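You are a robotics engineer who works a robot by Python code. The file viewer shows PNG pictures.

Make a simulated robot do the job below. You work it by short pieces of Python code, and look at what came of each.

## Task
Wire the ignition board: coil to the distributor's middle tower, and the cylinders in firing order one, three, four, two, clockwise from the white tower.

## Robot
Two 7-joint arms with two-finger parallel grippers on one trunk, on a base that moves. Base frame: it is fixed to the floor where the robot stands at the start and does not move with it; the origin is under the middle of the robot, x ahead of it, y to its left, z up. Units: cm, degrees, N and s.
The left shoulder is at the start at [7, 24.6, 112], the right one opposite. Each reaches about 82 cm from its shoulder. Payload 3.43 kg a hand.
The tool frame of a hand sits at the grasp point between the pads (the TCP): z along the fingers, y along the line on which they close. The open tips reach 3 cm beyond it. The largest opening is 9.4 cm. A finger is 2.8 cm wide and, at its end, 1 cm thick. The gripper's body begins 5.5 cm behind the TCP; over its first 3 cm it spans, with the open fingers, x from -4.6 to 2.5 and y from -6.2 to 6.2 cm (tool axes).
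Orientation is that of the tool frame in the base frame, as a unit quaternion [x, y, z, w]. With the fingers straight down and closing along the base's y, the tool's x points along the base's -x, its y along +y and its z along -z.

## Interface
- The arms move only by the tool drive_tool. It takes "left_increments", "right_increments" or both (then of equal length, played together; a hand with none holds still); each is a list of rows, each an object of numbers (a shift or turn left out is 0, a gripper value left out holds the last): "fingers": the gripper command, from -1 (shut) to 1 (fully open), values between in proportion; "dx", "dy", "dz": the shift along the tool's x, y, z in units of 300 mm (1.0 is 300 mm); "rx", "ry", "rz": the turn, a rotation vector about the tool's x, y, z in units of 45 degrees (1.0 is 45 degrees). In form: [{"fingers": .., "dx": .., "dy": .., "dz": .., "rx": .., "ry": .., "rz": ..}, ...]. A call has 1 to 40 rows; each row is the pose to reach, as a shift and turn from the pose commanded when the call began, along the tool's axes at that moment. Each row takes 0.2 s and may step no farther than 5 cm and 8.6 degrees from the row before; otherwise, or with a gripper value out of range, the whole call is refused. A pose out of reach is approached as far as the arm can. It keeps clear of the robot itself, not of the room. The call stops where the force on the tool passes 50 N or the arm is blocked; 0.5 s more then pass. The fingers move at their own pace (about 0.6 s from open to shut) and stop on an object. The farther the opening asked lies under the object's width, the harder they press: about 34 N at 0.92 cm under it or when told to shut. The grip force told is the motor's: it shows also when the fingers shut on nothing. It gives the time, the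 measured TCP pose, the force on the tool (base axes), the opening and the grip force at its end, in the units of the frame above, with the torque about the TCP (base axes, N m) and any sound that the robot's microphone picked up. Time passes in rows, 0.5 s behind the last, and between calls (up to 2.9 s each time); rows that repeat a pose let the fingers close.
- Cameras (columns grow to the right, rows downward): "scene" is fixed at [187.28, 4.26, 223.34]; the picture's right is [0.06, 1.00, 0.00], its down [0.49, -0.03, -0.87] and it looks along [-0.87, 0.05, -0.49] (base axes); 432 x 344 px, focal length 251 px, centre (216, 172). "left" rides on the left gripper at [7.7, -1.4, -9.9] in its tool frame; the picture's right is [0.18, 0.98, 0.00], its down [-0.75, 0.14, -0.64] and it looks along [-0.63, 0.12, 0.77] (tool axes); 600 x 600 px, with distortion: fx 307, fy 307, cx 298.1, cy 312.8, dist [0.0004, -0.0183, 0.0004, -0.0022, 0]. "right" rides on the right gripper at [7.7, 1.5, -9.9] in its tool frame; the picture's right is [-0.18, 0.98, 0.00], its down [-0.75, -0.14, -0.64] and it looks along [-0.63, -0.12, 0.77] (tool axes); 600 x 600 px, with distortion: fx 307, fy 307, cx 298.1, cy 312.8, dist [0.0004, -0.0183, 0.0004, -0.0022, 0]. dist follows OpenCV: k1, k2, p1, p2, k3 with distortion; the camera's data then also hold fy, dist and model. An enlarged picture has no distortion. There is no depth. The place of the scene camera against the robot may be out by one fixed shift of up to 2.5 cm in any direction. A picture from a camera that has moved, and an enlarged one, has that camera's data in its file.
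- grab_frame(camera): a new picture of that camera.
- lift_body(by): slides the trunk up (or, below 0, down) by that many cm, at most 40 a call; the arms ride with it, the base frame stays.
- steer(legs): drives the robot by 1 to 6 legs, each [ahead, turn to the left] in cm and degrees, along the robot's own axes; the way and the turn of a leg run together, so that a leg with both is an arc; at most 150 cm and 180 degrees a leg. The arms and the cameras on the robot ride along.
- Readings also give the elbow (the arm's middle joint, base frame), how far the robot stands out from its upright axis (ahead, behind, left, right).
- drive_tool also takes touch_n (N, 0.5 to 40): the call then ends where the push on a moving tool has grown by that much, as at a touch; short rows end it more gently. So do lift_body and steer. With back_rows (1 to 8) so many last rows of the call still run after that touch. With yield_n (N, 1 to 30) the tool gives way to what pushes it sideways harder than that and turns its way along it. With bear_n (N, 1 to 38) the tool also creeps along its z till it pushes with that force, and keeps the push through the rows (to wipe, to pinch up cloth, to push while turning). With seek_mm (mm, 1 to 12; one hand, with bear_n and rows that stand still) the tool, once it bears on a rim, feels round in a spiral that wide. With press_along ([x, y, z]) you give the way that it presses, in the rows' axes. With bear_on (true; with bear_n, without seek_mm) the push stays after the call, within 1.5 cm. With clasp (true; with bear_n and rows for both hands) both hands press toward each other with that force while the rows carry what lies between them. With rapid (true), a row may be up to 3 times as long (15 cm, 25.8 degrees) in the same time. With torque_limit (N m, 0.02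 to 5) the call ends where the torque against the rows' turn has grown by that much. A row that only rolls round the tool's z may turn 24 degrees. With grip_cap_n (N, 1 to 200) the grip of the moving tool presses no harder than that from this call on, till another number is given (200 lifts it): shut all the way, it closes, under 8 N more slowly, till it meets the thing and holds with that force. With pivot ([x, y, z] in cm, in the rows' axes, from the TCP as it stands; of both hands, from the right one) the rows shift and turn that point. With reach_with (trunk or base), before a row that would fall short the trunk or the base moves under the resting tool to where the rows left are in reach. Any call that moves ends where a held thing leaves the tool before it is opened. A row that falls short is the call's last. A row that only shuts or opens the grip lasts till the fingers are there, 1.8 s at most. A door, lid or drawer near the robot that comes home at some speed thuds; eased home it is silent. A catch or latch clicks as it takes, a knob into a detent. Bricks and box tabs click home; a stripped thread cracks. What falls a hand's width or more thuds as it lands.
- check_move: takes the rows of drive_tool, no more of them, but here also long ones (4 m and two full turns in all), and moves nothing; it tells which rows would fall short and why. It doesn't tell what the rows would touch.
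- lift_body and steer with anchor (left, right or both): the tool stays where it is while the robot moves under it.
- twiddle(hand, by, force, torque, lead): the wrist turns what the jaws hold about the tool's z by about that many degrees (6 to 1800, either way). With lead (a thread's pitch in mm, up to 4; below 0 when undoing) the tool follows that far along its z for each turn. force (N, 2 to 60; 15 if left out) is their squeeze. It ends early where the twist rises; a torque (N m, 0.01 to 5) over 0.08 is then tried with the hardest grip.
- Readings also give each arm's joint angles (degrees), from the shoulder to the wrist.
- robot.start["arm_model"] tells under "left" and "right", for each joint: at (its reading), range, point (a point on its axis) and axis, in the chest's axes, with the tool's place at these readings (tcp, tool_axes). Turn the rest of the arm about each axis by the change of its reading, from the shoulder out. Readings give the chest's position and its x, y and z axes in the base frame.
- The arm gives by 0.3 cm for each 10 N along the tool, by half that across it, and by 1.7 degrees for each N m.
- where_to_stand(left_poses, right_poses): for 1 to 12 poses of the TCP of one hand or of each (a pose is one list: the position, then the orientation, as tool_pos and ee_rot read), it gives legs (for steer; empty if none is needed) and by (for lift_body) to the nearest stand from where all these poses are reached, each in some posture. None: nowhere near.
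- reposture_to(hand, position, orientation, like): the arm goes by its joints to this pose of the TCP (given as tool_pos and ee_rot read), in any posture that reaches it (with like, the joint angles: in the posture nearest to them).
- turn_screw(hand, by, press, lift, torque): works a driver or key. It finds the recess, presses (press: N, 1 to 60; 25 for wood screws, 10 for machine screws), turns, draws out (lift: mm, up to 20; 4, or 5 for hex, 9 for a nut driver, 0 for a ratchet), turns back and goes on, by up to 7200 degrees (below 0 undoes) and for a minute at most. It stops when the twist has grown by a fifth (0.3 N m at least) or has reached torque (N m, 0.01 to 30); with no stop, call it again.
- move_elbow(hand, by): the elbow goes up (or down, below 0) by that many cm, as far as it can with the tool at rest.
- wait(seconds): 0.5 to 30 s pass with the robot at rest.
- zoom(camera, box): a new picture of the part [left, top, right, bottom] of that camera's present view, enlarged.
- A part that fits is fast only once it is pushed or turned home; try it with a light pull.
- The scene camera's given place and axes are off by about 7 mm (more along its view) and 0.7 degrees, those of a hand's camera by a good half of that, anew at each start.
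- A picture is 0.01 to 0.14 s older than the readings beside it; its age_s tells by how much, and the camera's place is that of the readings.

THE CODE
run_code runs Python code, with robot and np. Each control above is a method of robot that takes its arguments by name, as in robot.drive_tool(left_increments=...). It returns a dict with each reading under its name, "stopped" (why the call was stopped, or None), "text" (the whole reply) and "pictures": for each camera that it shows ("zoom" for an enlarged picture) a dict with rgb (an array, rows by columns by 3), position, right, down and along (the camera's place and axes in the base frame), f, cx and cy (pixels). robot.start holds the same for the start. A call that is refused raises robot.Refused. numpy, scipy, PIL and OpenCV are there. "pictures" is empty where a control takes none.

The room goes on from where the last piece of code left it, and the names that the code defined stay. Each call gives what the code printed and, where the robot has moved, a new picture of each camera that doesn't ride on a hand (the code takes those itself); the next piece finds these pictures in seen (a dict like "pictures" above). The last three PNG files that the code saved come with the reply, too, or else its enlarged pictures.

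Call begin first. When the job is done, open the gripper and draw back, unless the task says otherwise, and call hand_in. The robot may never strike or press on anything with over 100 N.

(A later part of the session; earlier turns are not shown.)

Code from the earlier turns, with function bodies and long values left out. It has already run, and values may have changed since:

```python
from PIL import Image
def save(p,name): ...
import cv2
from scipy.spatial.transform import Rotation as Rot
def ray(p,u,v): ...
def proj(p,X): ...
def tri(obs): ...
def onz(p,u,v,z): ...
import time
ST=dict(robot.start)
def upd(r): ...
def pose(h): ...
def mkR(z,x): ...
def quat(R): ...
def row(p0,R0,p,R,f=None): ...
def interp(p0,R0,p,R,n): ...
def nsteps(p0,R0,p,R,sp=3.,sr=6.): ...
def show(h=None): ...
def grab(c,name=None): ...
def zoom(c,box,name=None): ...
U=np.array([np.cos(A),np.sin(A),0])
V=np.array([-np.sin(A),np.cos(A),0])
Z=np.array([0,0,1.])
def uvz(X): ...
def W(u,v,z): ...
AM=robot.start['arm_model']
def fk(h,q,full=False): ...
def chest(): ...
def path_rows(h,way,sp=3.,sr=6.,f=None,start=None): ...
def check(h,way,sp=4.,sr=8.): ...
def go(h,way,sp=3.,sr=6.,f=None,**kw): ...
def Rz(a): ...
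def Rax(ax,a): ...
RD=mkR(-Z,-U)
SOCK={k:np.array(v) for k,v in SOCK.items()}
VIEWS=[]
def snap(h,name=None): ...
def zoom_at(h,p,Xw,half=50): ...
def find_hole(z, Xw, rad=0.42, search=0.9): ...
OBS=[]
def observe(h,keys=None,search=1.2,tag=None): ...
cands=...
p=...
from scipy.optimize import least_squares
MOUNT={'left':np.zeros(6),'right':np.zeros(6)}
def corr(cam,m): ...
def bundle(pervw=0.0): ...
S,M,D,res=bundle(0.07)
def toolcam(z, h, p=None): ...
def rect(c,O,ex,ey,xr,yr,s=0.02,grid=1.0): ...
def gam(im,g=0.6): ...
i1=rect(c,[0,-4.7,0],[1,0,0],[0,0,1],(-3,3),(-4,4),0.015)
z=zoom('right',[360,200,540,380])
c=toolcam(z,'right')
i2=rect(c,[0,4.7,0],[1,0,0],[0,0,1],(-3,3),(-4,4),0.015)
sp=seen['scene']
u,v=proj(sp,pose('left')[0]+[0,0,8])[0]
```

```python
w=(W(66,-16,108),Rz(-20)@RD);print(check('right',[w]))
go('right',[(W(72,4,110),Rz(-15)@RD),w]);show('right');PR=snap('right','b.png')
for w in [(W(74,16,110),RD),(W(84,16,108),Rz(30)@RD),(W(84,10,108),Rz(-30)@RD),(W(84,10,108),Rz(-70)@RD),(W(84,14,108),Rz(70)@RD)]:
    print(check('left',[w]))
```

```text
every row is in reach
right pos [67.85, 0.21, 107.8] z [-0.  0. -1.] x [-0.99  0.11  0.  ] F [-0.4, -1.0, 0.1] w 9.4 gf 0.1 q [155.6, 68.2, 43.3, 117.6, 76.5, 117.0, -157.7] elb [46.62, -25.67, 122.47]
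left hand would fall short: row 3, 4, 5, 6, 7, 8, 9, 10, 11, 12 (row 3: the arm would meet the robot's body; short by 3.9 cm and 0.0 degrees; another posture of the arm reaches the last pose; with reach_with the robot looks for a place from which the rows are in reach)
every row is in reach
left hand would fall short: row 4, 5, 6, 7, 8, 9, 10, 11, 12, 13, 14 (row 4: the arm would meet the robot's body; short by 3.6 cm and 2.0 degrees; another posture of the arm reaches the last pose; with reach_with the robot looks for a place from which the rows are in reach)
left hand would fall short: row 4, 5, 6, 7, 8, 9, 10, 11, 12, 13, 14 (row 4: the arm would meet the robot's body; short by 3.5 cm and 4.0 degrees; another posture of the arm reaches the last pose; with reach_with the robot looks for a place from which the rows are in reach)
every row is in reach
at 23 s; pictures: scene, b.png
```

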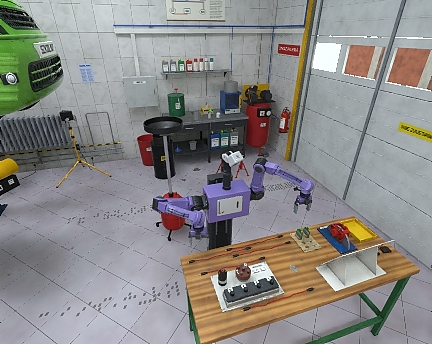

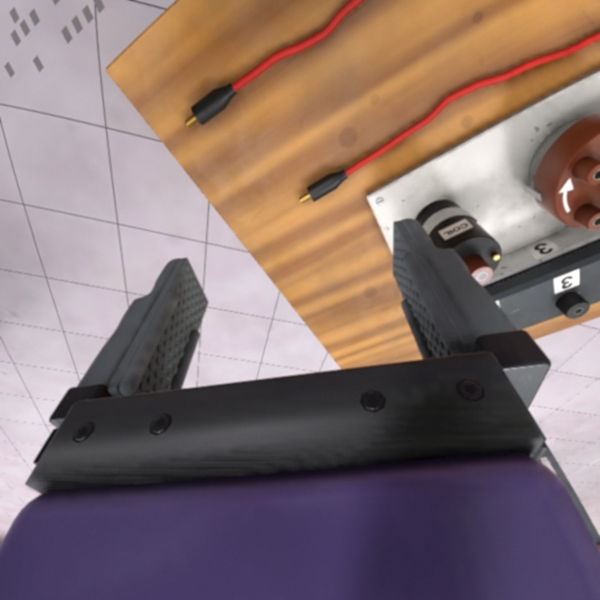

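```python
LIM={h:np.array(AM[h]['range']) for h in AM}
_M={h:dict(p=np.array(AM[h]['point']),a=np.array([np.array(a)/np.linalg.norm(a) for a in AM[h]['axis']]),at=np.array(AM[h]['at']),t=np.array(AM[h]['tcp']),R=np.array(AM[h]['tool_axes']).T) for h in AM}
def fkf(h,q):
    m=_M[h];Rs=Rot.from_rotvec(m['a']*np.radians(q-m['at'])[:,None]).as_matrix()
    R=np.eye(3);t=np.zeros(3);pts=np.zeros((7,3));axs=np.zeros((7,3))
    for i in range(7):
        p=m['p'][i];pts[i]=R@p+t;axs[i]=R@m['a'][i];t=t+R@(p-Rs[i]@p);R=R@Rs[i]
    return R@m['t']+t,R@m['R'],pts,axs
def ikc(h,P,R,q,it=60,center=0.0):
    q=np.array(q,float);lo,hi=LIM[h].T
    for k in range(it):
        p,r,pts,axs=fkf(h,q)
        e=np.r_[P-p,20*Rot.from_matrix(R@r.T).as_rotvec()]
        if np.linalg.norm(e)<0.02 and (center==0 or k>3): return q,0
        J=np.vstack([np.cross(axs,p-pts).T,20*axs.T])
        Ji=J.T@np.linalg.inv(J@J.T+np.eye(6)*min(4,0.01+np.linalg.norm(e)*0.2))
        dq=np.degrees(Ji@e)
        if center and k<3:
            g=(1/np.maximum(q-lo,3)**2-1/np.maximum(hi-q,3)**2)*center*1000
            dq+=(np.eye(7)-Ji@J)@np.clip(g,-6,6)
        dq*=min(1,20/np.abs(dq).max());q=np.clip(q+dq,lo,hi)
    return q,float(np.linalg.norm(e))
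def toch(P,R,ch=None):
    c,C=ch or chest();return C.T@(P-c),C.T@R
def marg(h,q): return float(np.minimum(q-LIM[h][:,0],LIM[h][:,1]-q).min())
rng=np.random.default_rng(0)
def ikall(h,P,R,n=40,ch=None):
    P,R=toch(P,R,ch);out=[]
    for i in range(n):
        q,e=ikc(h,P,R,rng.uniform(*LIM[h].T))
        if e==0 and not any(np.abs(q-o).max()<12 for o in out): out.append(q)
    return out
def links(h,q,ch=None):
    c,C=ch or chest();p,r,pts,axs=fkf(h,q);return (C@pts.T).T+c
def follow(h,q,way,ch=None,center=1.0,start=None):
    c,C=ch or chest();p,r,_,_=fkf(h,q);p0,R0,seq=path_rows(h,way,4,8,start=(c+C@p,C@r));qs=[q]
    for P,R in seq:
        q,e=ikc(h,*toch(P,R,ch),q,center=center)
        if e>0.1 or np.abs(q-qs[-1]).max()>30: return qs,False
        qs.append(q)
    return qs,True
def graspR(p,th,d=-Z):
    t=np.radians(th);return mkR(np.sin(t)*p+np.cos(t)*d,np.cos(t)*p-np.sin(t)*d)
def hdir(a): return Rz(a)@U
def insR(a,th): return graspR(-Z,th,hdir(a))
CH=(W(31,10,112),np.stack([U,V,Z],1))
t0=time.time()
for q in sorted(ikall('left',W(70,-13,85),graspR(-V,60),ch=CH),key=lambda q:-marg('left',q)): print(q.round(0),'elb',uvz(links('left',q,CH)[3]).round(0),round(marg('left',q)))
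print()
for q in sorted(ikall('left',W(84,10,108),RD),key=lambda q:-marg('left',q)): print(q.round(0),'elb',uvz(links('left',q)[3]).round(0),round(marg('left',q)))
print(time.time()-t0)
```

```text
[79.  6. 72. 91. 80. 13. -9.] elb [ 66.  35. 106.] 29
[ 33.   2. 118.  91.  43.  59. -47.] elb [55. 33. 89.] 25
[ 91.   1.  60.  91. 112.   0. -21.] elb [ 67.  32. 111.] 24
[ 91.   1.  60.  91. -36.  -0. 127.] elb [ 67.  32. 111.] 24
[91.  1. 60. 91.  3. -0. 88.] elb [ 67.  32. 111.] 24
[  91.    1.   60.   91. -120.    0. -149.] elb [ 67.  32. 111.] 23
[100.  -5.  51.  91.  98. -11.   9.] elb [ 66.  30. 115.] 18
[ 91.   1.  60.  91. -66.  -0. 157.] elb [ 67.  32. 111.] 15
[  91.    1.   60.   91. -151.    0. -119.] elb [ 67.  32. 111.] 13
[  38.    4.  114.   91. -104.  -54.  166.] elb [57. 34. 90.] 6
[  92.    1.   60.   91.  -97.    1. -172.] elb [ 67.  32. 111.] 0
[ 117.  -23.   34.   91.  -82.   35. -171.] elb [ 62.  22. 122.] 0
[ 91.   1.  60.  91. 164.   0. -73.] elb [ 67.  32. 111.] 0
[117. -23.  34.  91. 116. -35.  27.] elb [ 62.  22. 122.] 0
[ 91.   1.  60.  91. -81.  -0. 172.] elb [ 67.  33. 111.] 0

[ 119.  -17.   47.   30.    4. -113.   74.] elb [ 56.  29. 123.] 6
[  91.  -21.  147.   30.  -76. -155.  104.] elb [ 58.  28. 115.] 0
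2.0176987648010254
at 23 s; pictures: none, as the robot has not moved
```

```python
Pw,Rw=W(72,32,116),Rz(10)@RD
sol=sorted(ikall('left',Pw,Rw,60),key=lambda q:-marg('left',q))
for q in sol: print(q.round(0),'elb',uvz(links('left',q)[3]).round(0),round(marg('left',q)))
print(ST['left_joint angles'])
```

```text
[ 124.   42.   84.   94.  -14. -133.  113.] elb [ 51.  56. 125.] 31
[ 140.   38.   65.   94.  -12. -119.   99.] elb [ 48.  55. 130.] 30
[ 137.   39.   68.   94.   84.  121. -162.] elb [ 49.  56. 129.] 10
[ -58.  138.  -92.   94.  -14. -136.  116.] elb [ 52.  56. 124.] 8
[ -47.  140. -107.   94.  -14. -124.  105.] elb [ 50.  56. 128.] 7
[ 123.   42.   86.   94.   66.  135. -165.] elb [ 52.  56. 124.] 7
[ 160.   24.   36.   94.  118.  100. -167.] elb [ 43.  50. 136.] 5
[ 112.   41.  100.   94.   50.  148. -172.] elb [ 53.  56. 121.] 0
[ 104.   40.  111.   94.   -1. -164.  144.] elb [ 55.  56. 119.] 0
[ -66.  139.  -82.   94.   53.  145. -171.] elb [ 53.  56. 122.] 0
[ 165.   16.   26.   94.  130.   95. -172.] elb [ 42.  46. 138.] 0
[169.7, -9.3, -44.3, 107.5, 39.4, -85.6, -23.0]
at 23 s; pictures: none, as the robot has not moved
```

```python
go('left',[(W(63,52,118),RD)])
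def repo(h,P,R,like=None):
    kw={} if like is None else dict(like=[float(x) for x in like])
    r=upd(robot.reposture_to(hand=h,position=[float(x) for x in P],orientation=quat(R),**kw));show(h);return r
repo('left',Pw,Rw,[140,38,65,94,-12,-119,99])
p=observe('left',search=1.4)
for w in [(W(76,18,110),Rz(10)@RD),(W(84,16,108),Rz(35)@RD),(W(86,12,108),Rz(75)@RD),(W(84,16,108),Rz(100)@Rax(U,-20)@RD),(W(86,20,108),Rz(20)@Rax(V,-20)@RD),(W(82,18,108),Rz(-30)@Rax(V,-10)@RD),(W(78,14,106),Rz(-10)@Rax(V,-10)@RD)]:
    t=check('left',[w])
    if 'every row' not in t: print(t);continue
    if not go('left',[w]): break
    p=observe('left',search=1.4)
S,M,D,res=bundle(0.07)
for k in S: print(k,uvz(S[k]),sum(o['k']==k for o in OBS))
print(M);print(D,np.abs(res).max());save(p,'a.png');show()
```

```text
go: left stopped None err 3.89 0.3
time_s: 24.5
left_tool_pos: [47.41, 68.48, 116.07]
left_ee_rot: [-0.122, 0.992, 0.0, 0.001]
left_ft_force: [0.9, 0.1, -0.6]
left_moment: [0.03, -0.01, 0.02]
left_grip_width: 9.38
left_finger_force: 0.1
left_joint angles: [169.8, -19.6, -43.0, 108.0, 49.9, -94.0, -18.6]
left_elbow: [30.21, 39.82, 139.32]
left hand out of reach, approached as far as the arm can: row 3 (row 3: the arm would meet the robot's body; short by 1.4 cm and 0.0 degrees)
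right_tool_pos: [67.85, 0.21, 107.8]
right_ee_rot: [0.055, 0.999, 0.001, -0.001]
right_ft_force: [-0.7, 0.1, 0.2]
right_moment: [0.01, 0.01, -0.02]
right
left pos [62.38, 48.18, 116.08] z [-0.  0. -1.] x [-0.92 -0.4  -0.  ] F [-0.1, -0.8, -0.3] w 9.38 gf 0.1 q [142.3, 37.2, 60.9, 93.9, -11.7, -115.9, 95.8] elb [33.5, 64.71, 130.74]
view 7 left 7 cam-in-tool [ 7.72 -1.47 -9.93]
view 8 left 6 cam-in-tool [ 7.89 -1.36 -9.95]
view 9 left 6 cam-in-tool [  7.82  -1.32 -10.01]
view 10 left 8 cam-in-tool [ 7.58 -1.22 -9.98]
view 11 left 7 cam-in-tool [ 7.62 -1.34 -9.9 ]
view 12 left 1 cam-in-tool [  7.74  -1.23 -10.1 ]
view 13 left 8 cam-in-tool [  7.82  -1.3  -10.05]
view 14 left 8 cam-in-tool [  7.85  -1.4  -10.1 ]
coil [80.71 -5.1  94.73] 5
t1 [78.22  6.48 91.48] 11
t2 [83.02  6.51 91.47] 12
t3 [82.98 11.31 91.47] 14
w [78.18 11.28 91.48] 13
m [80.6   8.89 92.08] 13
c4 [94.36 -3.75 91.53] 7
c3 [94.31  4.74 91.54] 11
c2 [94.25 13.23 91.55] 9
c1 [94.2  21.72 91.53] 6
{'left': array([ 0.26,  0.37, -0.41, -0.32, -0.01,  0.27]), 'right': array([ 0.25, -0.03,  0.11, -0.16,  0.07,  0.07])}
[[ 0.03 -0.03 -0.    0.07  0.01  0.01]
 [-0.06  0.09  0.02 -0.04 -0.01 -0.01]
 [ 0.08 -0.01  0.01 -0.06  0.06  0.04]
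 [-0.01 -0.04 -0.01 -0.   -0.03 -0.04]
 [-0.07 -0.04 -0.01  0.02  0.01 -0.06]
 [-0.03  0.03 -0.08 -0.02 -0.05  0.05]
 [ 0.07 -0.    0.07  0.02  0.01  0.02]
 [ 0.06 -0.04 -0.03  0.06  0.06  0.03]
 [-0.08  0.02  0.   -0.01 -0.13  0.04]
 [ 0.01  0.04  0.03 -0.01 -0.01  0.01]
 [-0.02 -0.01 -0.03 -0.05 -0.   -0.06]
 [ 0.07 -0.01 -0.02  0.04 -0.02  0.11]
 [ 0.05  0.    0.04 -0.03  0.07  0.03]
 [-0.05  0.04 -0.01 -0.03  0.05 -0.07]
 [-0.02 -0.01 -0.01 -0.02 -0.03 -0.05]] 0.016699789395947393
left pos [72.51, 32.2, 106.03] z [ 0.17  0.01 -0.98] x [-0.98 -0.06 -0.18] F [-0.8, -0.1, -0.1] w 9.38 gf 0.1 q [131.8, 7.8, 57.7, 81.8, -27.9, -83.1, 72.0] elb [43.23, 52.36, 130.38]
right pos [67.87, 0.18, 107.78] z [-0.  0. -1.] x [-0.99  0.11  0.  ] F [-0.2, 0.4, -0.6] w 9.4 gf 0.0 q [155.5, 68.3, 43.3, 117.8, 76.4, 116.8, -157.5] elb [47.03, -25.59, 122.64]
at 42 s; pictures: scene, a.png
```

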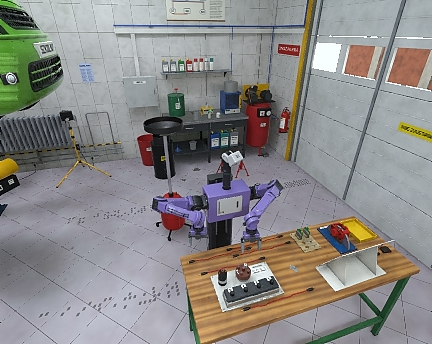

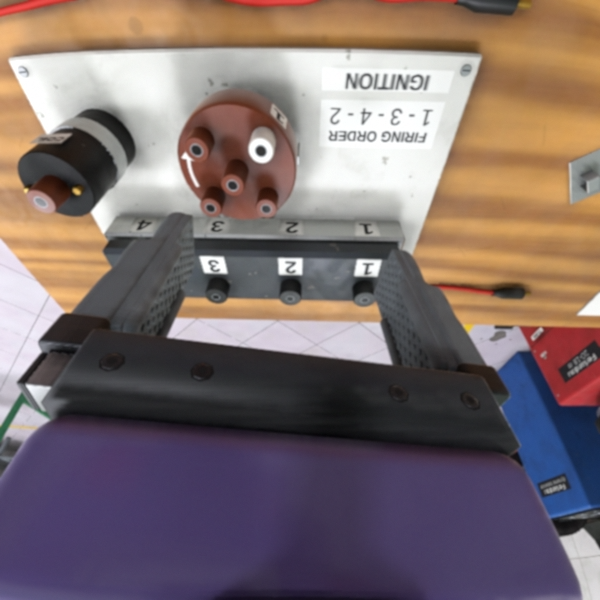

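```python
SOCK.update(S);MOUNT.update(M)
def cz(h,Xw,half=50):
    p=corr(grab(h),MOUNT[h]);z=zoom_at(h,p,np.array(Xw),half)
    return None if z is None else corr(z,MOUNT[h])
go('left',[(W(66,24,104),Rz(10)@RD)])
Za=cz('left',W(69,30,83));Zc=cz('right',W(69,-18,83))
go('left',[(W(70,36,100),Rz(10)@Rax(V,20)@RD)])
Zb=cz('left',W(69,30,83))
save(Za,'a.png');save(Zb,'b.png');save(Zc,'c.png')
```

```text
at 46 s; pictures: scene, a.png, b.png, c.png
```

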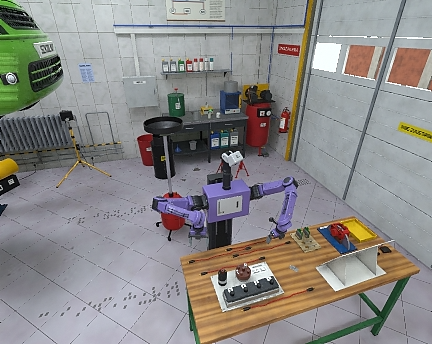

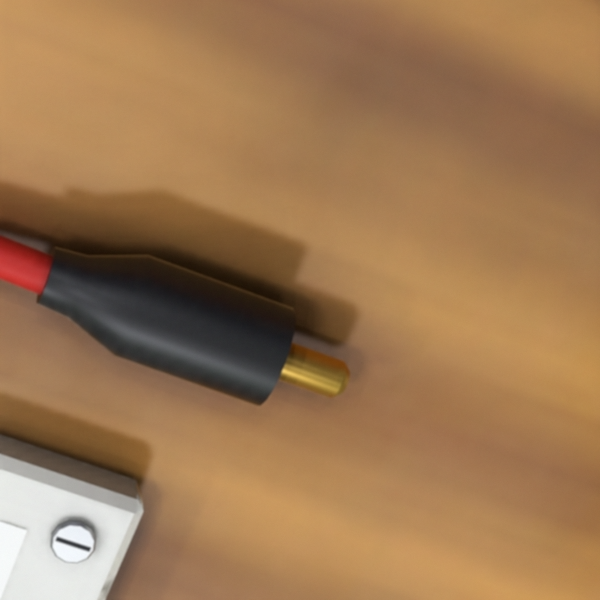

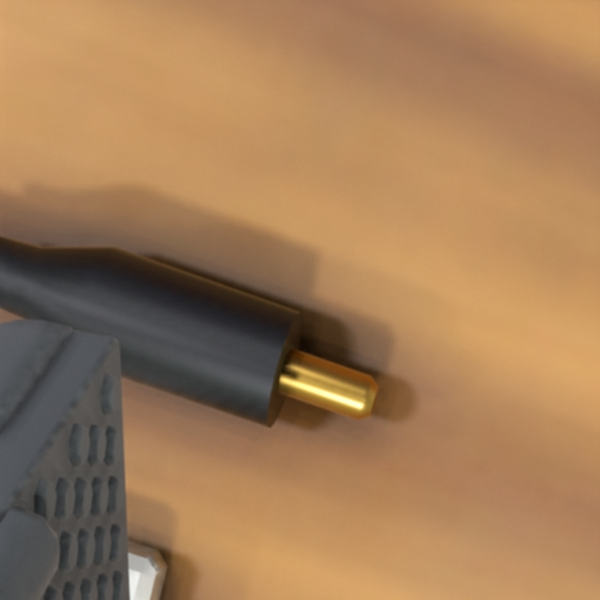

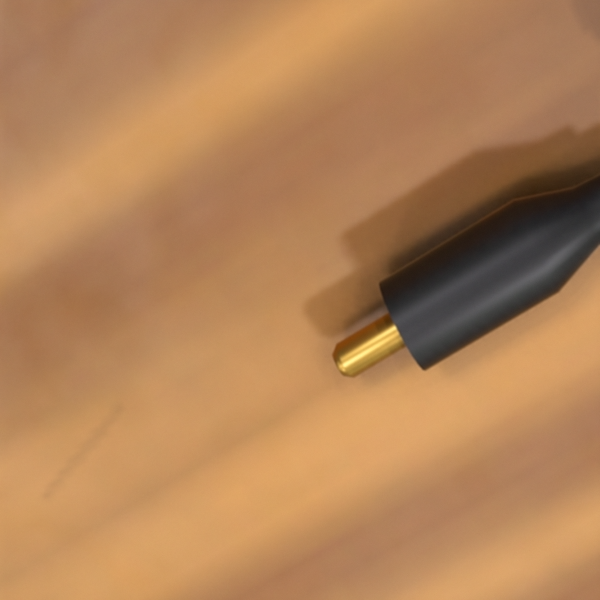

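```python
tip,e1=tri([(Za,346,380),(Zb,376,398)]);face,e2=tri([(Za,278,356),(Zb,285,369)])
print(uvz(tip),e1,uvz(face),e2)
zc=(tip[2]+face[2])/2
f=uvz(face)
i1=rect(Za,W(0,0,zc),V,U,(f[1]-5.5,f[1]+2.5),(f[0]-2,f[0]+2),0.01)
i2=rect(Zb,W(0,0,zc),V,U,(f[1]-5.5,f[1]+2.5),(f[0]-2,f[0]+2),0.01)
Image.fromarray(gam(np.vstack([i1,i2]),0.8)).save('a.png')
print(uvz(Za['position']),uvz(Zb['position']))
```

```text
[69.96 31.33 83.12] [0.05, 0.05] [69.98 29.96 83.19] [0.03, 0.03]
[ 58.64  21.52 114.73] [ 66.48  34.18 112.53]
at 46 s; pictures: a.png
```

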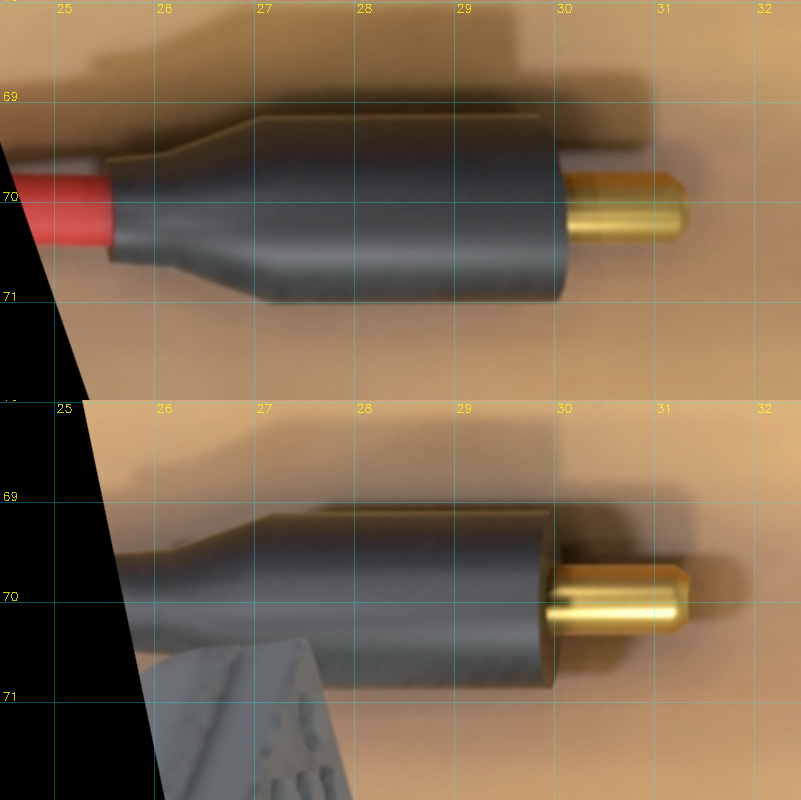

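```python
ZP=83.15
TIPZ=2.95
def grasp_pose(face,p,th=60,s0=-1.2,dep=0.75,d=-Z):
    R=graspR(p,th,d);corner=face+s0*p+dep*d
    return corner-TIPZ*R[:,2]+1.4*R[:,0],R
def ins_pose(k,a,th=60,up=0.,**kw):
    return grasp_pose(SOCK[k]+up*Z,-Z,th,d=hdir(a),**kw)
def arm_ok(h,q,ch=None,zel=98):
    L=links(h,q,ch);sg=1 if h=='left' else -1;c,C=ch or chest();e=C.T@(L[3]-c)
    return L[3][2]>zel and e[1]*sg>17
def carry_way(P0,R0,k,a,th=60,up=6,yaw0=None,n=8,turn=0):
    # pitch the plug down and yaw, while moving over the socket
    P1,R1=ins_pose(k,a,th,up)
    return P1,R1
def plan(h,face,p,k,a,th=60,ch=None,starts=None):
    Pg,Rg=grasp_pose(face,p,th);best=None
    a0=np.degrees(np.arctan2(-p@V,-p@U));da=(a-a0+180)%360-180
    for dd in ([da] if abs(da)<130 else [da,da-360*np.sign(da)]):
        way=mkway(Pg,Rg,p,k,a,dd,th)
        for q in starts:
            qs,ok=follow(h,q,way,ch)
            if ok:
                m=min(marg(h,x) for x in qs);good=all(arm_ok(h,x,ch) for x in qs)
                if good and (best is None or m>best[0]): best=(m,q,qs[-1],dd)
    return best
def mkway(Pg,Rg,p,k,a,dd,th,lift=10,up=7):
    Pi,Ri=ins_pose(k,a,th,up);ax=np.cross(p,-Z);way=[(Pg+lift*Z,Rg)]
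    for t in np.linspace(0,1,7)[1:]:
        P=(Pg+lift*Z)*(1-t)+Pi*t;P[2]=Pg[2]+lift+(Pi[2]-Pg[2]-lift)*min(1,t*2.5)
        way.append((P,Rz(dd*t)@Rax(ax,90*min(1,t*1.5))@Rg))
    way.append(ins_pose(k,a,th,0));return way
def starts_for(h,face,p,th=60,ch=None):
    s=[q for q in ikall(h,*grasp_pose(face,p,th),30,ch) if arm_ok(h,q,ch) and marg(h,q)>3]
    return sorted(s,key=lambda q:-marg(h,q))[:6]
CH=(W(33,14.6,112),np.stack([U,V,Z],1));t0=time.time()
for nm,face,p in [('R',W(69.8,-17.5,ZP),-V),('L',W(70,30,ZP),V)]:
    for h in('left','right'):
        st=starts_for(h,face,p,60,CH);print(nm,h,len(st))
        for k,a in [('coil',90),('coil',0),('m',-90),('m',0),('w',-45),('t3',-100),('t2',135),('t1',45),('c1',-90),('c3',90),('c4',90)]:
            b=plan(h,face,p,k,a,60,CH,st)
            if b: print('  ',k,a,round(b[0]),b[1].round(0),b[2].round(0),round(b[3]))
print(time.time()-t0)
```

```text
R left 0
R right 3
   coil 90 15 [114.  20.  33. 120.  47. 121. 138.] [114.  67.  66. 109. 100.  79. 101.] 0
   coil 0 8 [ 104.   31.   44.  120.  -46. -144.   54.] [122.  63.  61. 135. -84. -84.  99.] -90
   m -90 5 [114.  20.  33. 120.  47. 121. 138.] [117.   0.  59.  83.  74. 115. -59.] 180
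   m 0 8 [ 104.   31.   44.  120.  -46. -144.   54.] [121.  29.  62. 124. -83. -79. 121.] -90
   w -45 8 [ 104.   31.   44.  120.  -46. -144.   54.] [136.  -4.  51. 107. -48. -80. 158.] -135
   t3 -100 7 [114.  20.  33. 120.  47. 121. 138.] [111.  -7.  58.  66.  73. 122. -61.] 170
   t2 135 15 [114.  20.  33. 120.  47. 121. 138.] [101.  32.  72.  80. 103.  97.  55.] 45
   t1 45 10 [ 104.   31.   44.  120.  -46. -144.   54.] [109.  55.  69. 131. -86. -62.  53.] -45
   c3 90 16 [114.  20.  33. 120.  47. 121. 138.] [ 96.  34.  78.  71. 101.  80.  96.] 0
   c4 90 16 [114.  20.  33. 120.  47. 121. 138.] [ 99.  42.  73.  70. 105.  84.  85.] 0
L left 2
   m -90 21 [ 103.   -2.   49.   99.  -25. -138.   55.] [ 86.  29.  94. 100. -61. -76.  -0.] 0
   m 0 19 [ 103.   -2.   49.   99.  -25. -138.   55.] [120.   5.  65. 107. -75. -78. 125.] 90
   w -45 17 [ 103.   -2.   49.   99.  -25. -138.   55.] [101.  32.  78. 121. -89. -70.  70.] 45
   t3 -100 21 [ 103.   -2.   49.   99.  -25. -138.   55.] [ 83.  29.  97.  91. -53. -83. -17.] -10
   c1 -90 21 [ 103.   -2.   49.   99.  -25. -138.   55.] [ 86.  31.  95.  70. -45. -87. -29.] 0
L right 3
   coil 90 18 [ 86.  25.  64. 111.  72.   7.   1.] [114.  67.  65. 109. 101.  79. 101.] -180
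   coil 0 9 [ 86.  25.  64. 111.  72.   7.   1.] [ 134.   59.   49.  135.   53.   76. -125.] 90
   m -90 13 [ 86.  25.  64. 111.  72.   7.   1.] [120.  -2.  55.  83.  80. 111. -58.] 0
   m 0 20 [ 86.  25.  64. 111.  72.   7.   1.] [ 126.   26.   57.  124.   57.   73. -101.] 90
   w -45 16 [ 86.  25.  64. 111.  72.   7.   1.] [126.   3.  59. 107.  71.  93. -70.] 45
   t2 135 24 [ 92.  22.  58. 111.   8.   2.  72.] [  95.   33.   81.   80.  -23. -103.  -60.] 225
   t1 45 12 [ 92.  22.  58. 111.   8.   2.  72.] [125.  50.  53. 131. -85. -51.  52.] 135
   c3 90 23 [ 92.  22.  58. 111.   8.   2.  72.] [ 98.  34.  76.  71. -32. -79. -39.] 180
   c4 90 25 [ 92.  22.  58. 111.   8.   2.  72.] [100.  42.  71.  70. -26. -83. -47.] 180
8.812937498092651
at 46 s; pictures: none, as the robot has not moved
```

```python
go('left',[(W(66,36,110),Rz(10)@RD)])
r=upd(robot.steer(legs=[[8,0]]));print(r['stopped'],ST['robot x, y, heading'],uvz(ST['chest position']));show()
zoom('scene',[160,170,300,320],'a.png')
p=observe('left',search=1.0)
for o in OBS:
    if o['view']==len(VIEWS)-1:
        c=corr(o['cam'],MOUNT['left']);print(o['k'],uvz(onz(c,*o['px'],SOCK[o['k']][2])-SOCK[o['k']]))
save(p,'b.png')
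```

```text
None [28.43, 22.29, 14.0] [ 32.87  14.58 112.01]
left pos [63.16, 52.48, 109.97] z [ 0. -0. -1.] x [-0.91 -0.41  0.  ] F [0.9, 0.6, -0.1] w 9.38 gf 0.1 q [158.3, 46.8, 42.1, 116.1, -18.2, -99.9, 88.1] elb [33.77, 69.33, 130.81]
right pos [75.62, 2.08, 107.82] z [ 0.  0. -1.] x [-0.99  0.11  0.  ] F [0.8, -0.8, 0.1] w 9.4 gf 0.1 q [155.6, 68.5, 43.2, 118.0, 76.3, 116.7, -157.4] elb [54.51, -23.95, 122.48]
view 15 left 1 cam-in-tool [  7.74  -1.35 -10.04]
c2 [0.03 0.   0.  ]
at 49 s; pictures: scene, a.png, b.png
```

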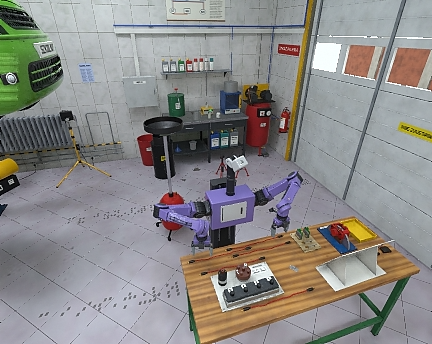

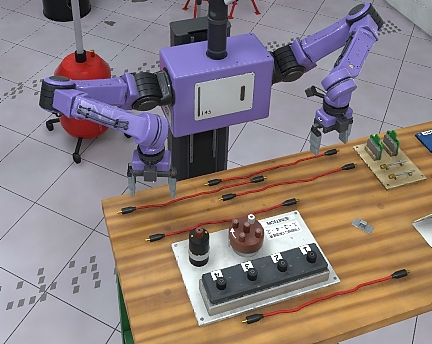

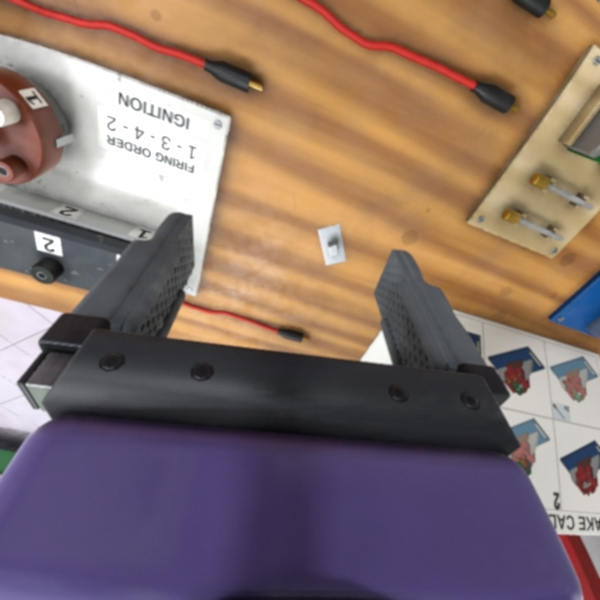

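```python
face=W(70.0,29.95,ZP);pd=V.copy()
Pg,Rg=grasp_pose(face,pd);print(uvz(Pg))
st=starts_for('left',face,pd)
for q in st: print(q.round(0),uvz(links('left',q)[3]),uvz(links('left',q)[5]))
Ph=Pg+20*Z
qh,e=ikc('left',*toch(Ph,Rg),st[0]);print(qh,e)
print(check('left',[(Ph+3*Z,Rz(-80)@RD),(Ph,Rg),(Pg,Rg)]))
```

```text
[70.   26.9  85.09]
[ 108.   -7.   45.   99.  -27. -128.   46.] [ 67.43  33.54 118.84] [70.01 10.44 94.59]
[  98.    1.   54.   99.  -21. -150.   65.] [ 68.69  37.62 114.29] [70.   10.44 94.59]
[ 141.01   -1.57   52.5   107.43    0.02 -141.85   39.69] 0
every row is in reach
at 49 s; pictures: scene
```

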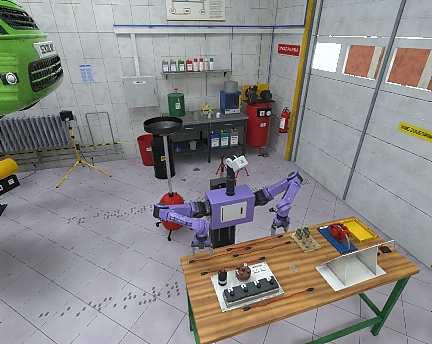

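```python
go('left',[(Ph+3*Z,Rz(-80)@RD),(Ph,Rg)]);show('left')
Pr,Rr=W(72,-20,104),insR(85,52)
sol=[q for q in ikall('right',Pr,Rr,60) if arm_ok('right',q)]
for q in sorted(sol,key=lambda q:-marg('right',q)): print(q.round(0),uvz(links('right',q)[3]).round(0),round(marg('right',q)))
print(check('right',[(Pr,Rr)]))
```

```text
left pos [61.54, 42.73, 104.95] z [-0.2   0.84 -0.5 ] x [-0.12  0.48  0.87] F [0.6, -0.5, 1.2] w 9.38 gf 0.0 q [143.9, -4.3, 50.3, 107.4, -1.7, -136.4, 33.8] elb [48.21, 47.89, 134.0]
[ 80.  99. 111. 115. 100. 101.  83.] [ 39. -39. 113.] 29
[ 111.   98.   83.  115.  -19. -105.  -31.] [ 39. -39. 111.] 29
[ -46.   81. -119.  116.   90.  109.   83.] [ 40. -39. 110.] 20
[ 57. 101. 131. 115. -16. -97. -40.] [ 38. -39. 116.] 16
[ -32.   79. -131.  115.   86.  112.   83.] [ 40. -39. 108.] 16
[ 52. 102. 135. 115. 107.  96.  81.] [ 38. -39. 116.] 12
[ 163.  105.   37.  115.  -21. -117.  -19.] [ 41. -38. 106.] 7
[ -60.   81. -106.  116.  -20. -106.  -29.] [ 39. -39. 111.] 6
[ 138.  -19.  -58.  116. -159.  123.  -23.] [ 60.  -3. 132.] 4
[ 153.   -8.  -45.  116. -161.  104.   -4.] [ 55.  -8. 137.] 3
[ 37. 107. 147. 115. -13. -91. -47.] [ 38. -38. 119.] 0
[ -11.   73. -147.  116.  -21. -120.  -16.] [ 41. -38. 105.] 0
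right hand would fall short: row 3, 4, 5, 6, 7, 8, 9, 10, 11, 12, 13, 14 (row 3: joint 1, 7 at its end (1 is at the shoulder); short by 0.3 cm and 4.0 degrees; another posture of the arm reaches the last pose; with reach_with the robot looks for a place from which the rows are in reach)
at 55 s; pictures: scene
```

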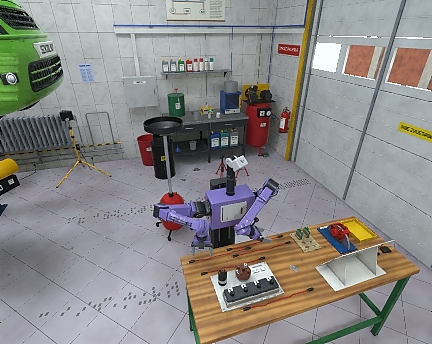

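```python
go('right',[(W(72,-22,112),Rz(-20)@RD)])
repo('right',W(72,-24,114),Rr,[120,95,75,115,90,105,85])
go('right',[(Pr,Rr)]);show('right')
snap('right','a.png');snap('left','b.png');zoom('scene',[170,180,290,300],'c.png')
```

```text
go: right stopped None err 1.14 0.2
time_s: 56.5
left_tool_pos: [61.53, 42.71, 104.94]
left_ee_rot: [0.535, 0.681, 0.311, -0.392]
left_ft_force: [0.2, 0.1, 0.5]
left_moment: [0.0, -0.02, -0.01]
left_grip_width: 9.38
left_finger_force: 0.1
left_joint angles: [143.9, -4.4, 50.3, 107.4, -1.7, -136.3, 33.9]
left_elbow: [48.21, 47.89, 134.0]
right_tool_pos: [75.26, -3.4, 111.33]
right_ee_rot: [0.055, 0.999, 0.002, 0.0]
right_ft_force: [-0.4, 0.3, 0.4]
right_moment: [0.01, -0.01, 0.01]
right_grip_width: 9.4
right_finger_force: 0.0
right_joint angles: [169.5, 73.9, 34.8, 114.9, 67.9, 130.3, -172.6]
right_elbow: [51.83, -25.77, 121.42]

right pos [75.66, -6.29, 113.95] z [-0.09  0.61 -0.78] x [ 0.12 -0.78 -0.62] F [0.4, 0.0, 0.7] w 9.4 gf 0.1 q [141.8, 93.1, 67.3, 103.2, 85.6, 128.4, 74.8] elb [49.74, -28.02, 112.72]
right pos [74.69, -2.33, 103.85] z [-0.1   0.6  -0.79] x [ 0.12 -0.78 -0.61] F [-0.2, 0.5, 0.4] w 9.4 gf 0.2 q [136.9, 99.5, 58.0, 115.5, 89.3, 108.9, 83.0] elb [48.03, -28.33, 109.18]
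at 63 s; pictures: scene, a.png, b.png, c.png
```

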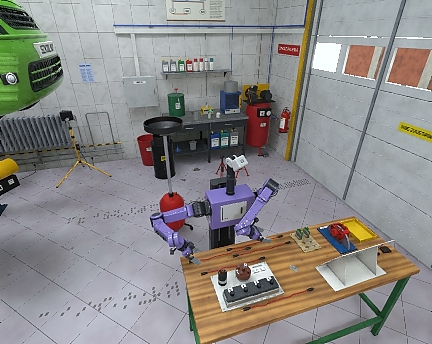

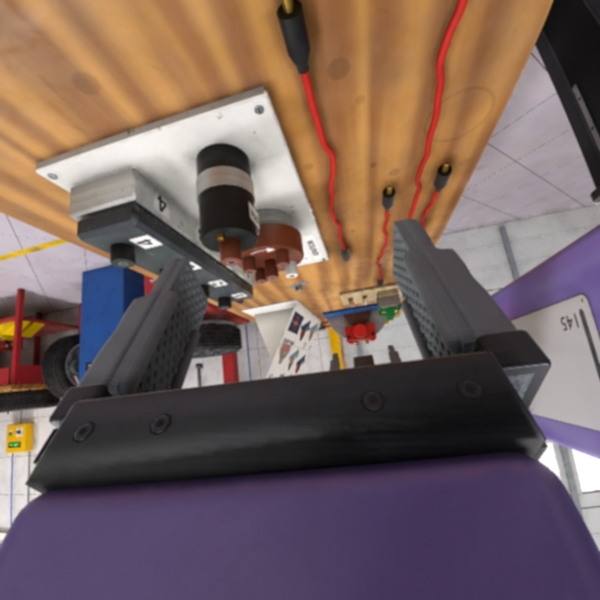

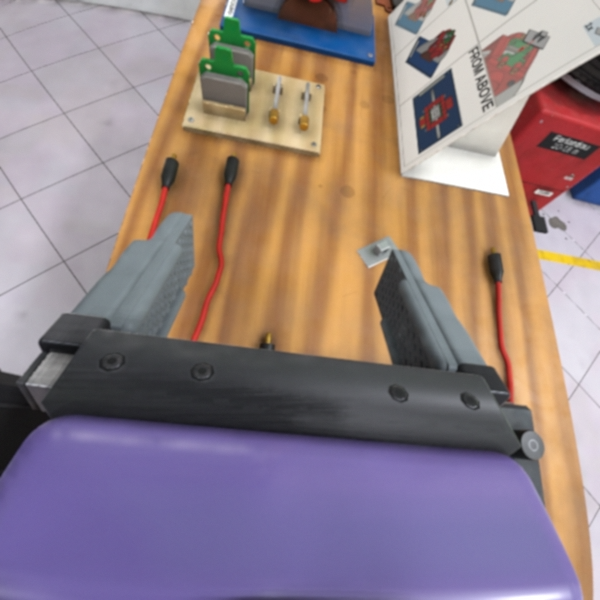

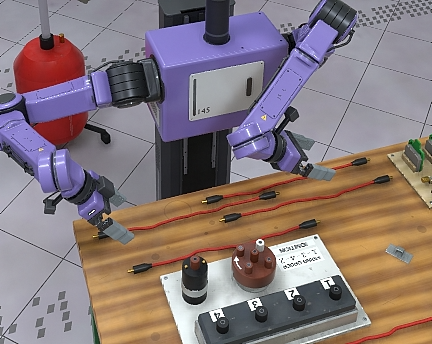

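```python
def fw(w): return float(np.clip(w/9.4*2-1,-1,1))
def flip(p,name):
    Image.fromarray(np.asarray(p['rgb']).astype(np.uint8)[::-1,::-1]).save(name)
go('left',[(Pg+7*Z,Rg)],sp=2,f=fw(3.6));show('left')
flip(zoom('right',[220,170,420,370]),'a.png');snap('left','b.png');zoom('scene',[205,225,285,289],'c.png')
```

```text
left pos [61.6, 42.77, 92.36] z [-0.21  0.84 -0.5 ] x [-0.11  0.49  0.87] F [0.1, 0.0, 0.0] w 3.63 gf 0.1 q [123.3, -9.0, 45.2, 104.1, -18.6, -124.5, 38.1] elb [55.03, 47.35, 126.18]
at 65 s; pictures: scene, a.png, b.png, c.png
```

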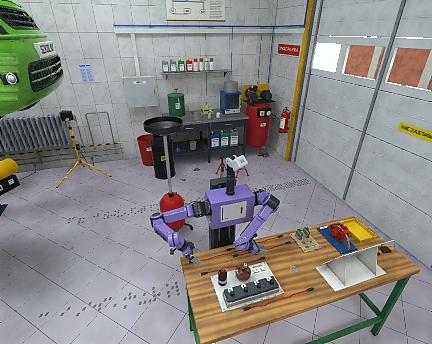

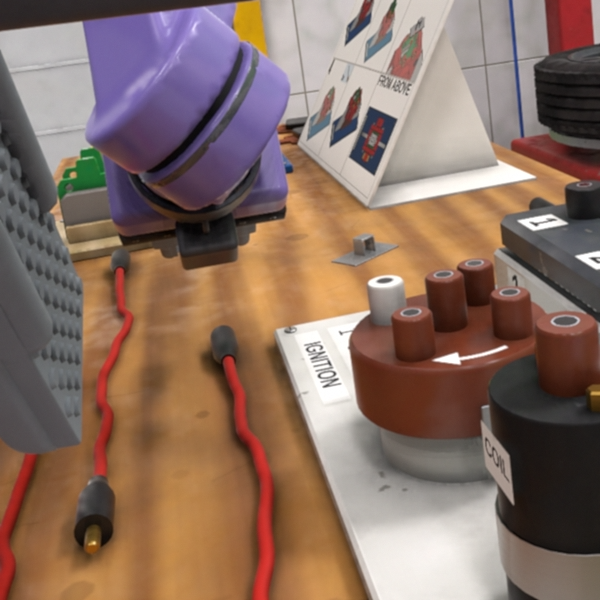

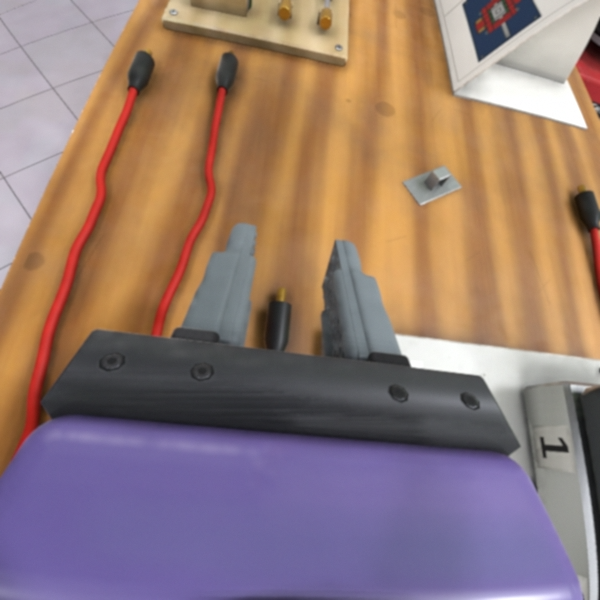

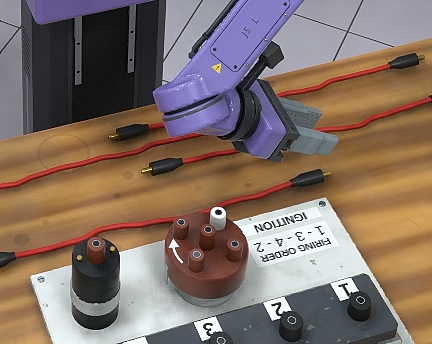

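```python
go('left',[(Pg+1.2*Z,Rg)],sp=1.5,touch_n=5);show('left');print(uvz(pose('left')[0]))
z=corr(zoom('left',[200,190,400,390]),MOUNT['left'])
def drawplug(z,face,p,col=(0,255,0)):
    im=np.asarray(z['rgb']).astype(np.uint8).copy()
    n=np.cross(p,face-z['position']);n/=np.linalg.norm(n)
    prof=[(1.4,0.2),(1.25,.35),(0,.35),(0,.9),(-2.8,.9),(-3.8,.53),(-4.4,.5)]
    pts=[face+s*p+r*n for s,r in prof]+[face+s*p-r*n for s,r in prof[::-1]]
    cv2.polylines(im,[np.round(proj(z,np.array(pts))*8).astype(np.int32)],True,col,1,cv2.LINE_AA,3)
    return im
Image.fromarray(drawplug(z,face,pd)).save('b.png')
flip(zoom('right',[290,200,390,300]),'a.png');zoom('scene',[225,235,275,275],'c.png')
```

```text
left pos [61.6, 42.66, 86.2] z [-0.21  0.84 -0.5 ] x [-0.12  0.49  0.86] F [1.0, -0.6, 0.2] w 3.63 gf 0.1 q [112.7, -11.3, 42.0, 99.1, -25.8, -121.1, 40.2] elb [56.76, 46.81, 121.36]
[69.95 26.86 86.2 ]
at 68 s; pictures: scene, b.png, a.png, c.png
```

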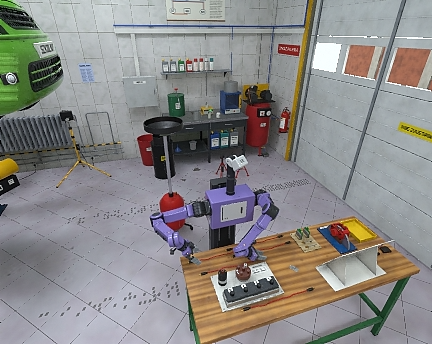

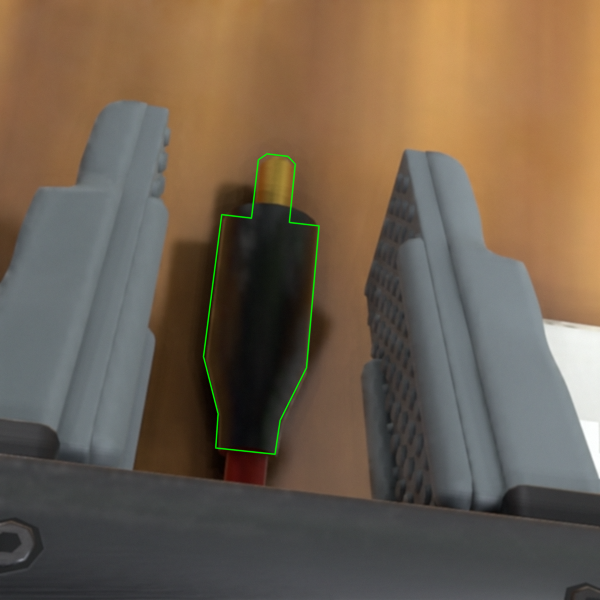

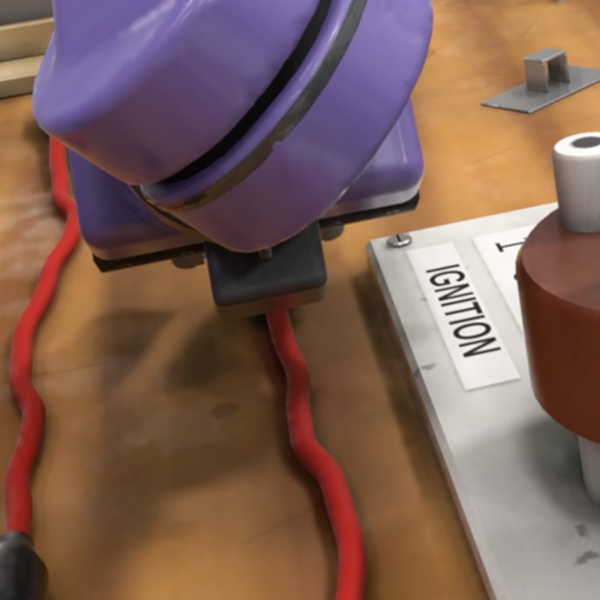

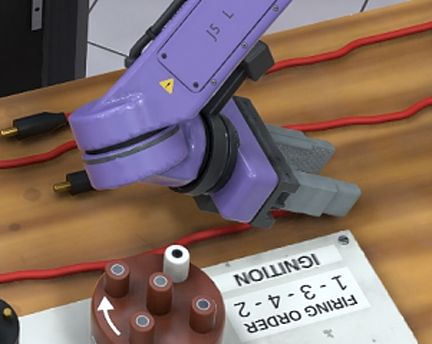

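```python
def rel(h,dW,n=None,f=None,step=0.5,rep=0,dR=None,**kw):
    p0,R0=pose(h);dW=np.array(dW,float);n=n or max(1,int(np.ceil(np.linalg.norm(dW)/step)))
    seq=interp(p0,R0,p0+dW,R0 if dR is None else dR@R0,n);seq+=[seq[-1]]*rep
    r=upd(robot.drive_tool(**{h+'_increments':[row(p0,R0,p,R,f) for p,R in seq]},**kw));return r
def brief(h,r=None):
    print(h,'uvz',uvz(pose(h)[0]),'F',uvz(ST[h+'_ft_force']),'M',uvz(ST[h+'_moment']),'w',ST[h+'_grip_width'],'gf',ST[h+'_finger_force'],'stop',ST['stopped'])
    if r is not None:
        for l in r['text'].split('\n'):
            if not any(l.startswith(s) for s in('left_','right_','time_s','trunk','robot x','stands','chest')): print('   >',l)
r=rel('left',-1.7*Z,n=17,touch_n=3);brief('left',r);print(uvz(Pg))
```

```text
left uvz [69.99 26.97 84.69] F [-0.19  0.05 -0.9 ] M [ 0.04  0.   -0.02] w 3.63 gf 0.1 stop stopped in row 17 (left hand): the force on the tool changed by as much as was asked; the commanded pose now lies on the row's line, as far along as the tool got
   > left joints allow a turn about the tool's z of: [250.0, -40.0]
   > stopped in row 17 (left hand): the force on the tool changed by as much as was asked; the commanded pose now lies on the row's line, as far along as the tool got
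[70.   26.9  85.09]
at 72 s; pictures: scene
```

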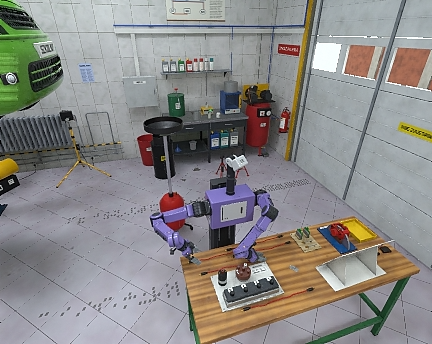

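```python
r=rel('left',0.15*Z,n=1);brief('left')
r=rel('left',0*Z,n=4,f=-1);brief('left',r)
def held_frame(h,face,p):
    P,R=pose(h);return R.T@(face-P),R.T@p
HELD={'left':held_frame('left',face,pd)};print(HELD)
z=corr(zoom('left',[200,190,400,390]),MOUNT['left']);Image.fromarray(drawplug(z,face,pd)).save('a.png')
r=rel('left',4*Z,step=0.7);brief('left',r)
def held_world(h):
    P,R=pose(h);return P+R@HELD[h][0],R@HELD[h][1]
z=corr(zoom('left',[200,190,400,390]),MOUNT['left']);Image.fromarray(drawplug(z,*held_world('left'))).save('b.png')
zoom('scene',[225,235,275,275],'c.png')
```

```text
left uvz [70.05 26.95 84.85] F [ 0.66 -0.26  0.3 ] M [-0.    0.02  0.02] w 3.63 gf 0.1 stop None
left uvz [70.06 26.93 84.87] F [-0.72 -0.85 -0.4 ] M [ 0.01 -0.01  0.01] w 1.63 gf 33.4 stop None
   > left joints allow a turn about the tool's z of: [250.0, -40.0]
{'left': (array([ 0.03, -0.07,  3.47]), array([ 0.5 , -0.  ,  0.86]))}
left uvz [70.06 26.85 88.84] F [-0.6  -0.78 -0.1 ] M [ 0.04  0.02 -0.01] w 1.63 gf 34.4 stop None
   > left joints allow a turn about the tool's z of: [250.0, -40.0]
at 75 s; pictures: scene, a.png, b.png, c.png
```

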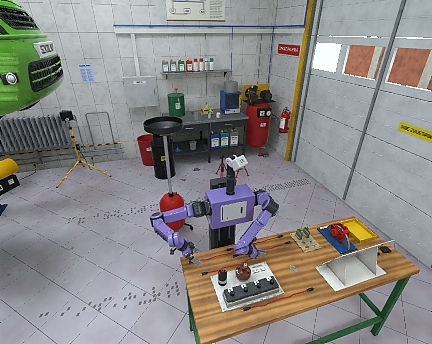

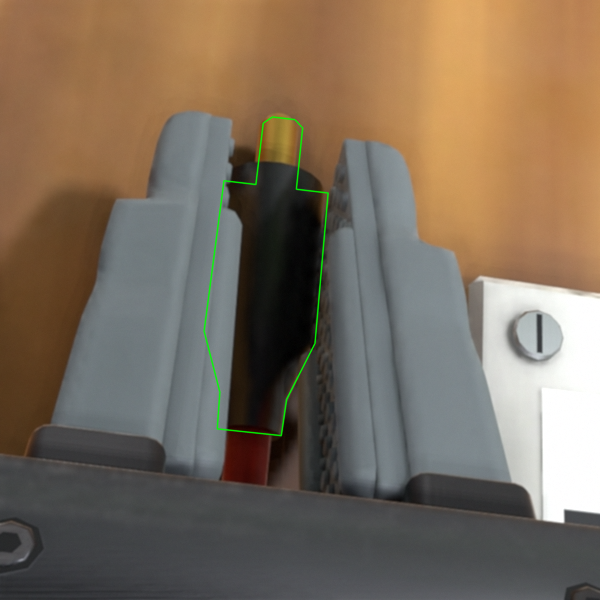

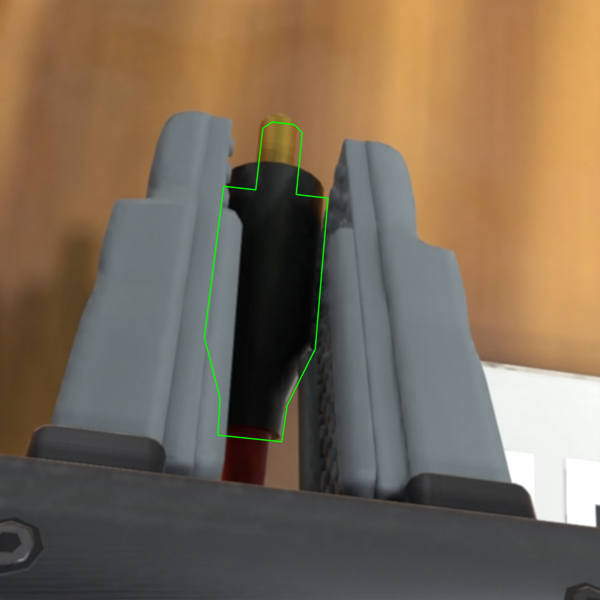

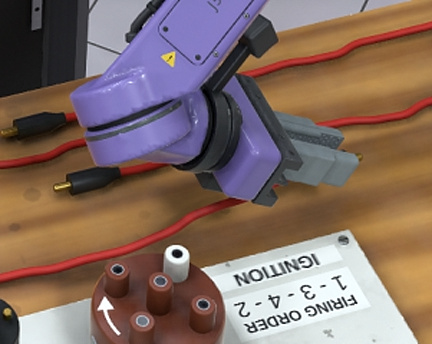

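```python
HELD['left']=(np.array([0.09,0,3.52]),np.array([0.5,0,0.866]))
def held_pose(h,faceW,pW,hW):
    ft,pt=HELD[h];pt=pt/np.linalg.norm(pt)
    def basis(a,b):
        b=b-a*(a@b);b=b/np.linalg.norm(b);return np.stack([a,b,np.cross(a,b)],1)
    R=basis(np.array(pW,float),np.array(hW,float))@basis(pt,np.array([-1.,0,0.])).T
    return faceW-R@ft,R
def over(h,k,a,up): return held_pose(h,SOCK[k]+up*Z,-Z,hdir(a))
def pdir(a,el):  # plug direction: azimuth a, pitched down by el; and the matching h
    e=np.radians(el);return np.cos(e)*hdir(a)-np.sin(e)*Z,-np.sin(e)*hdir(a)-np.cos(e)*Z
way=[held_pose('left',W(70,27,92),*pdir(90,15)),held_pose('left',W(71,20,95),*pdir(95,50)),held_pose('left',W(73,13,98),*pdir(110,90))]
print(check('left',way+[over('left','m',-60,6),over('left','m',-60,0)]))
go('left',way,sp=1.5,sr=4);show('left')
flip(snap('right'),'a.png');flip(snap('left'),'b.png');zoom('scene',[190,215,290,295],'c.png')
```

```text
every row is in reach
left pos [66.89, 31.2, 101.13] z [ 0.27 -0.41 -0.87] x [-0.48  0.73 -0.49] F [0.5, 0.0, -1.1] w 1.62 gf 34.2 q [110.8, 40.6, 79.4, 125.9, -65.4, -63.8, 32.3] elb [46.83, 69.08, 120.7]
at 81 s; pictures: scene, a.png, b.png, c.png
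```

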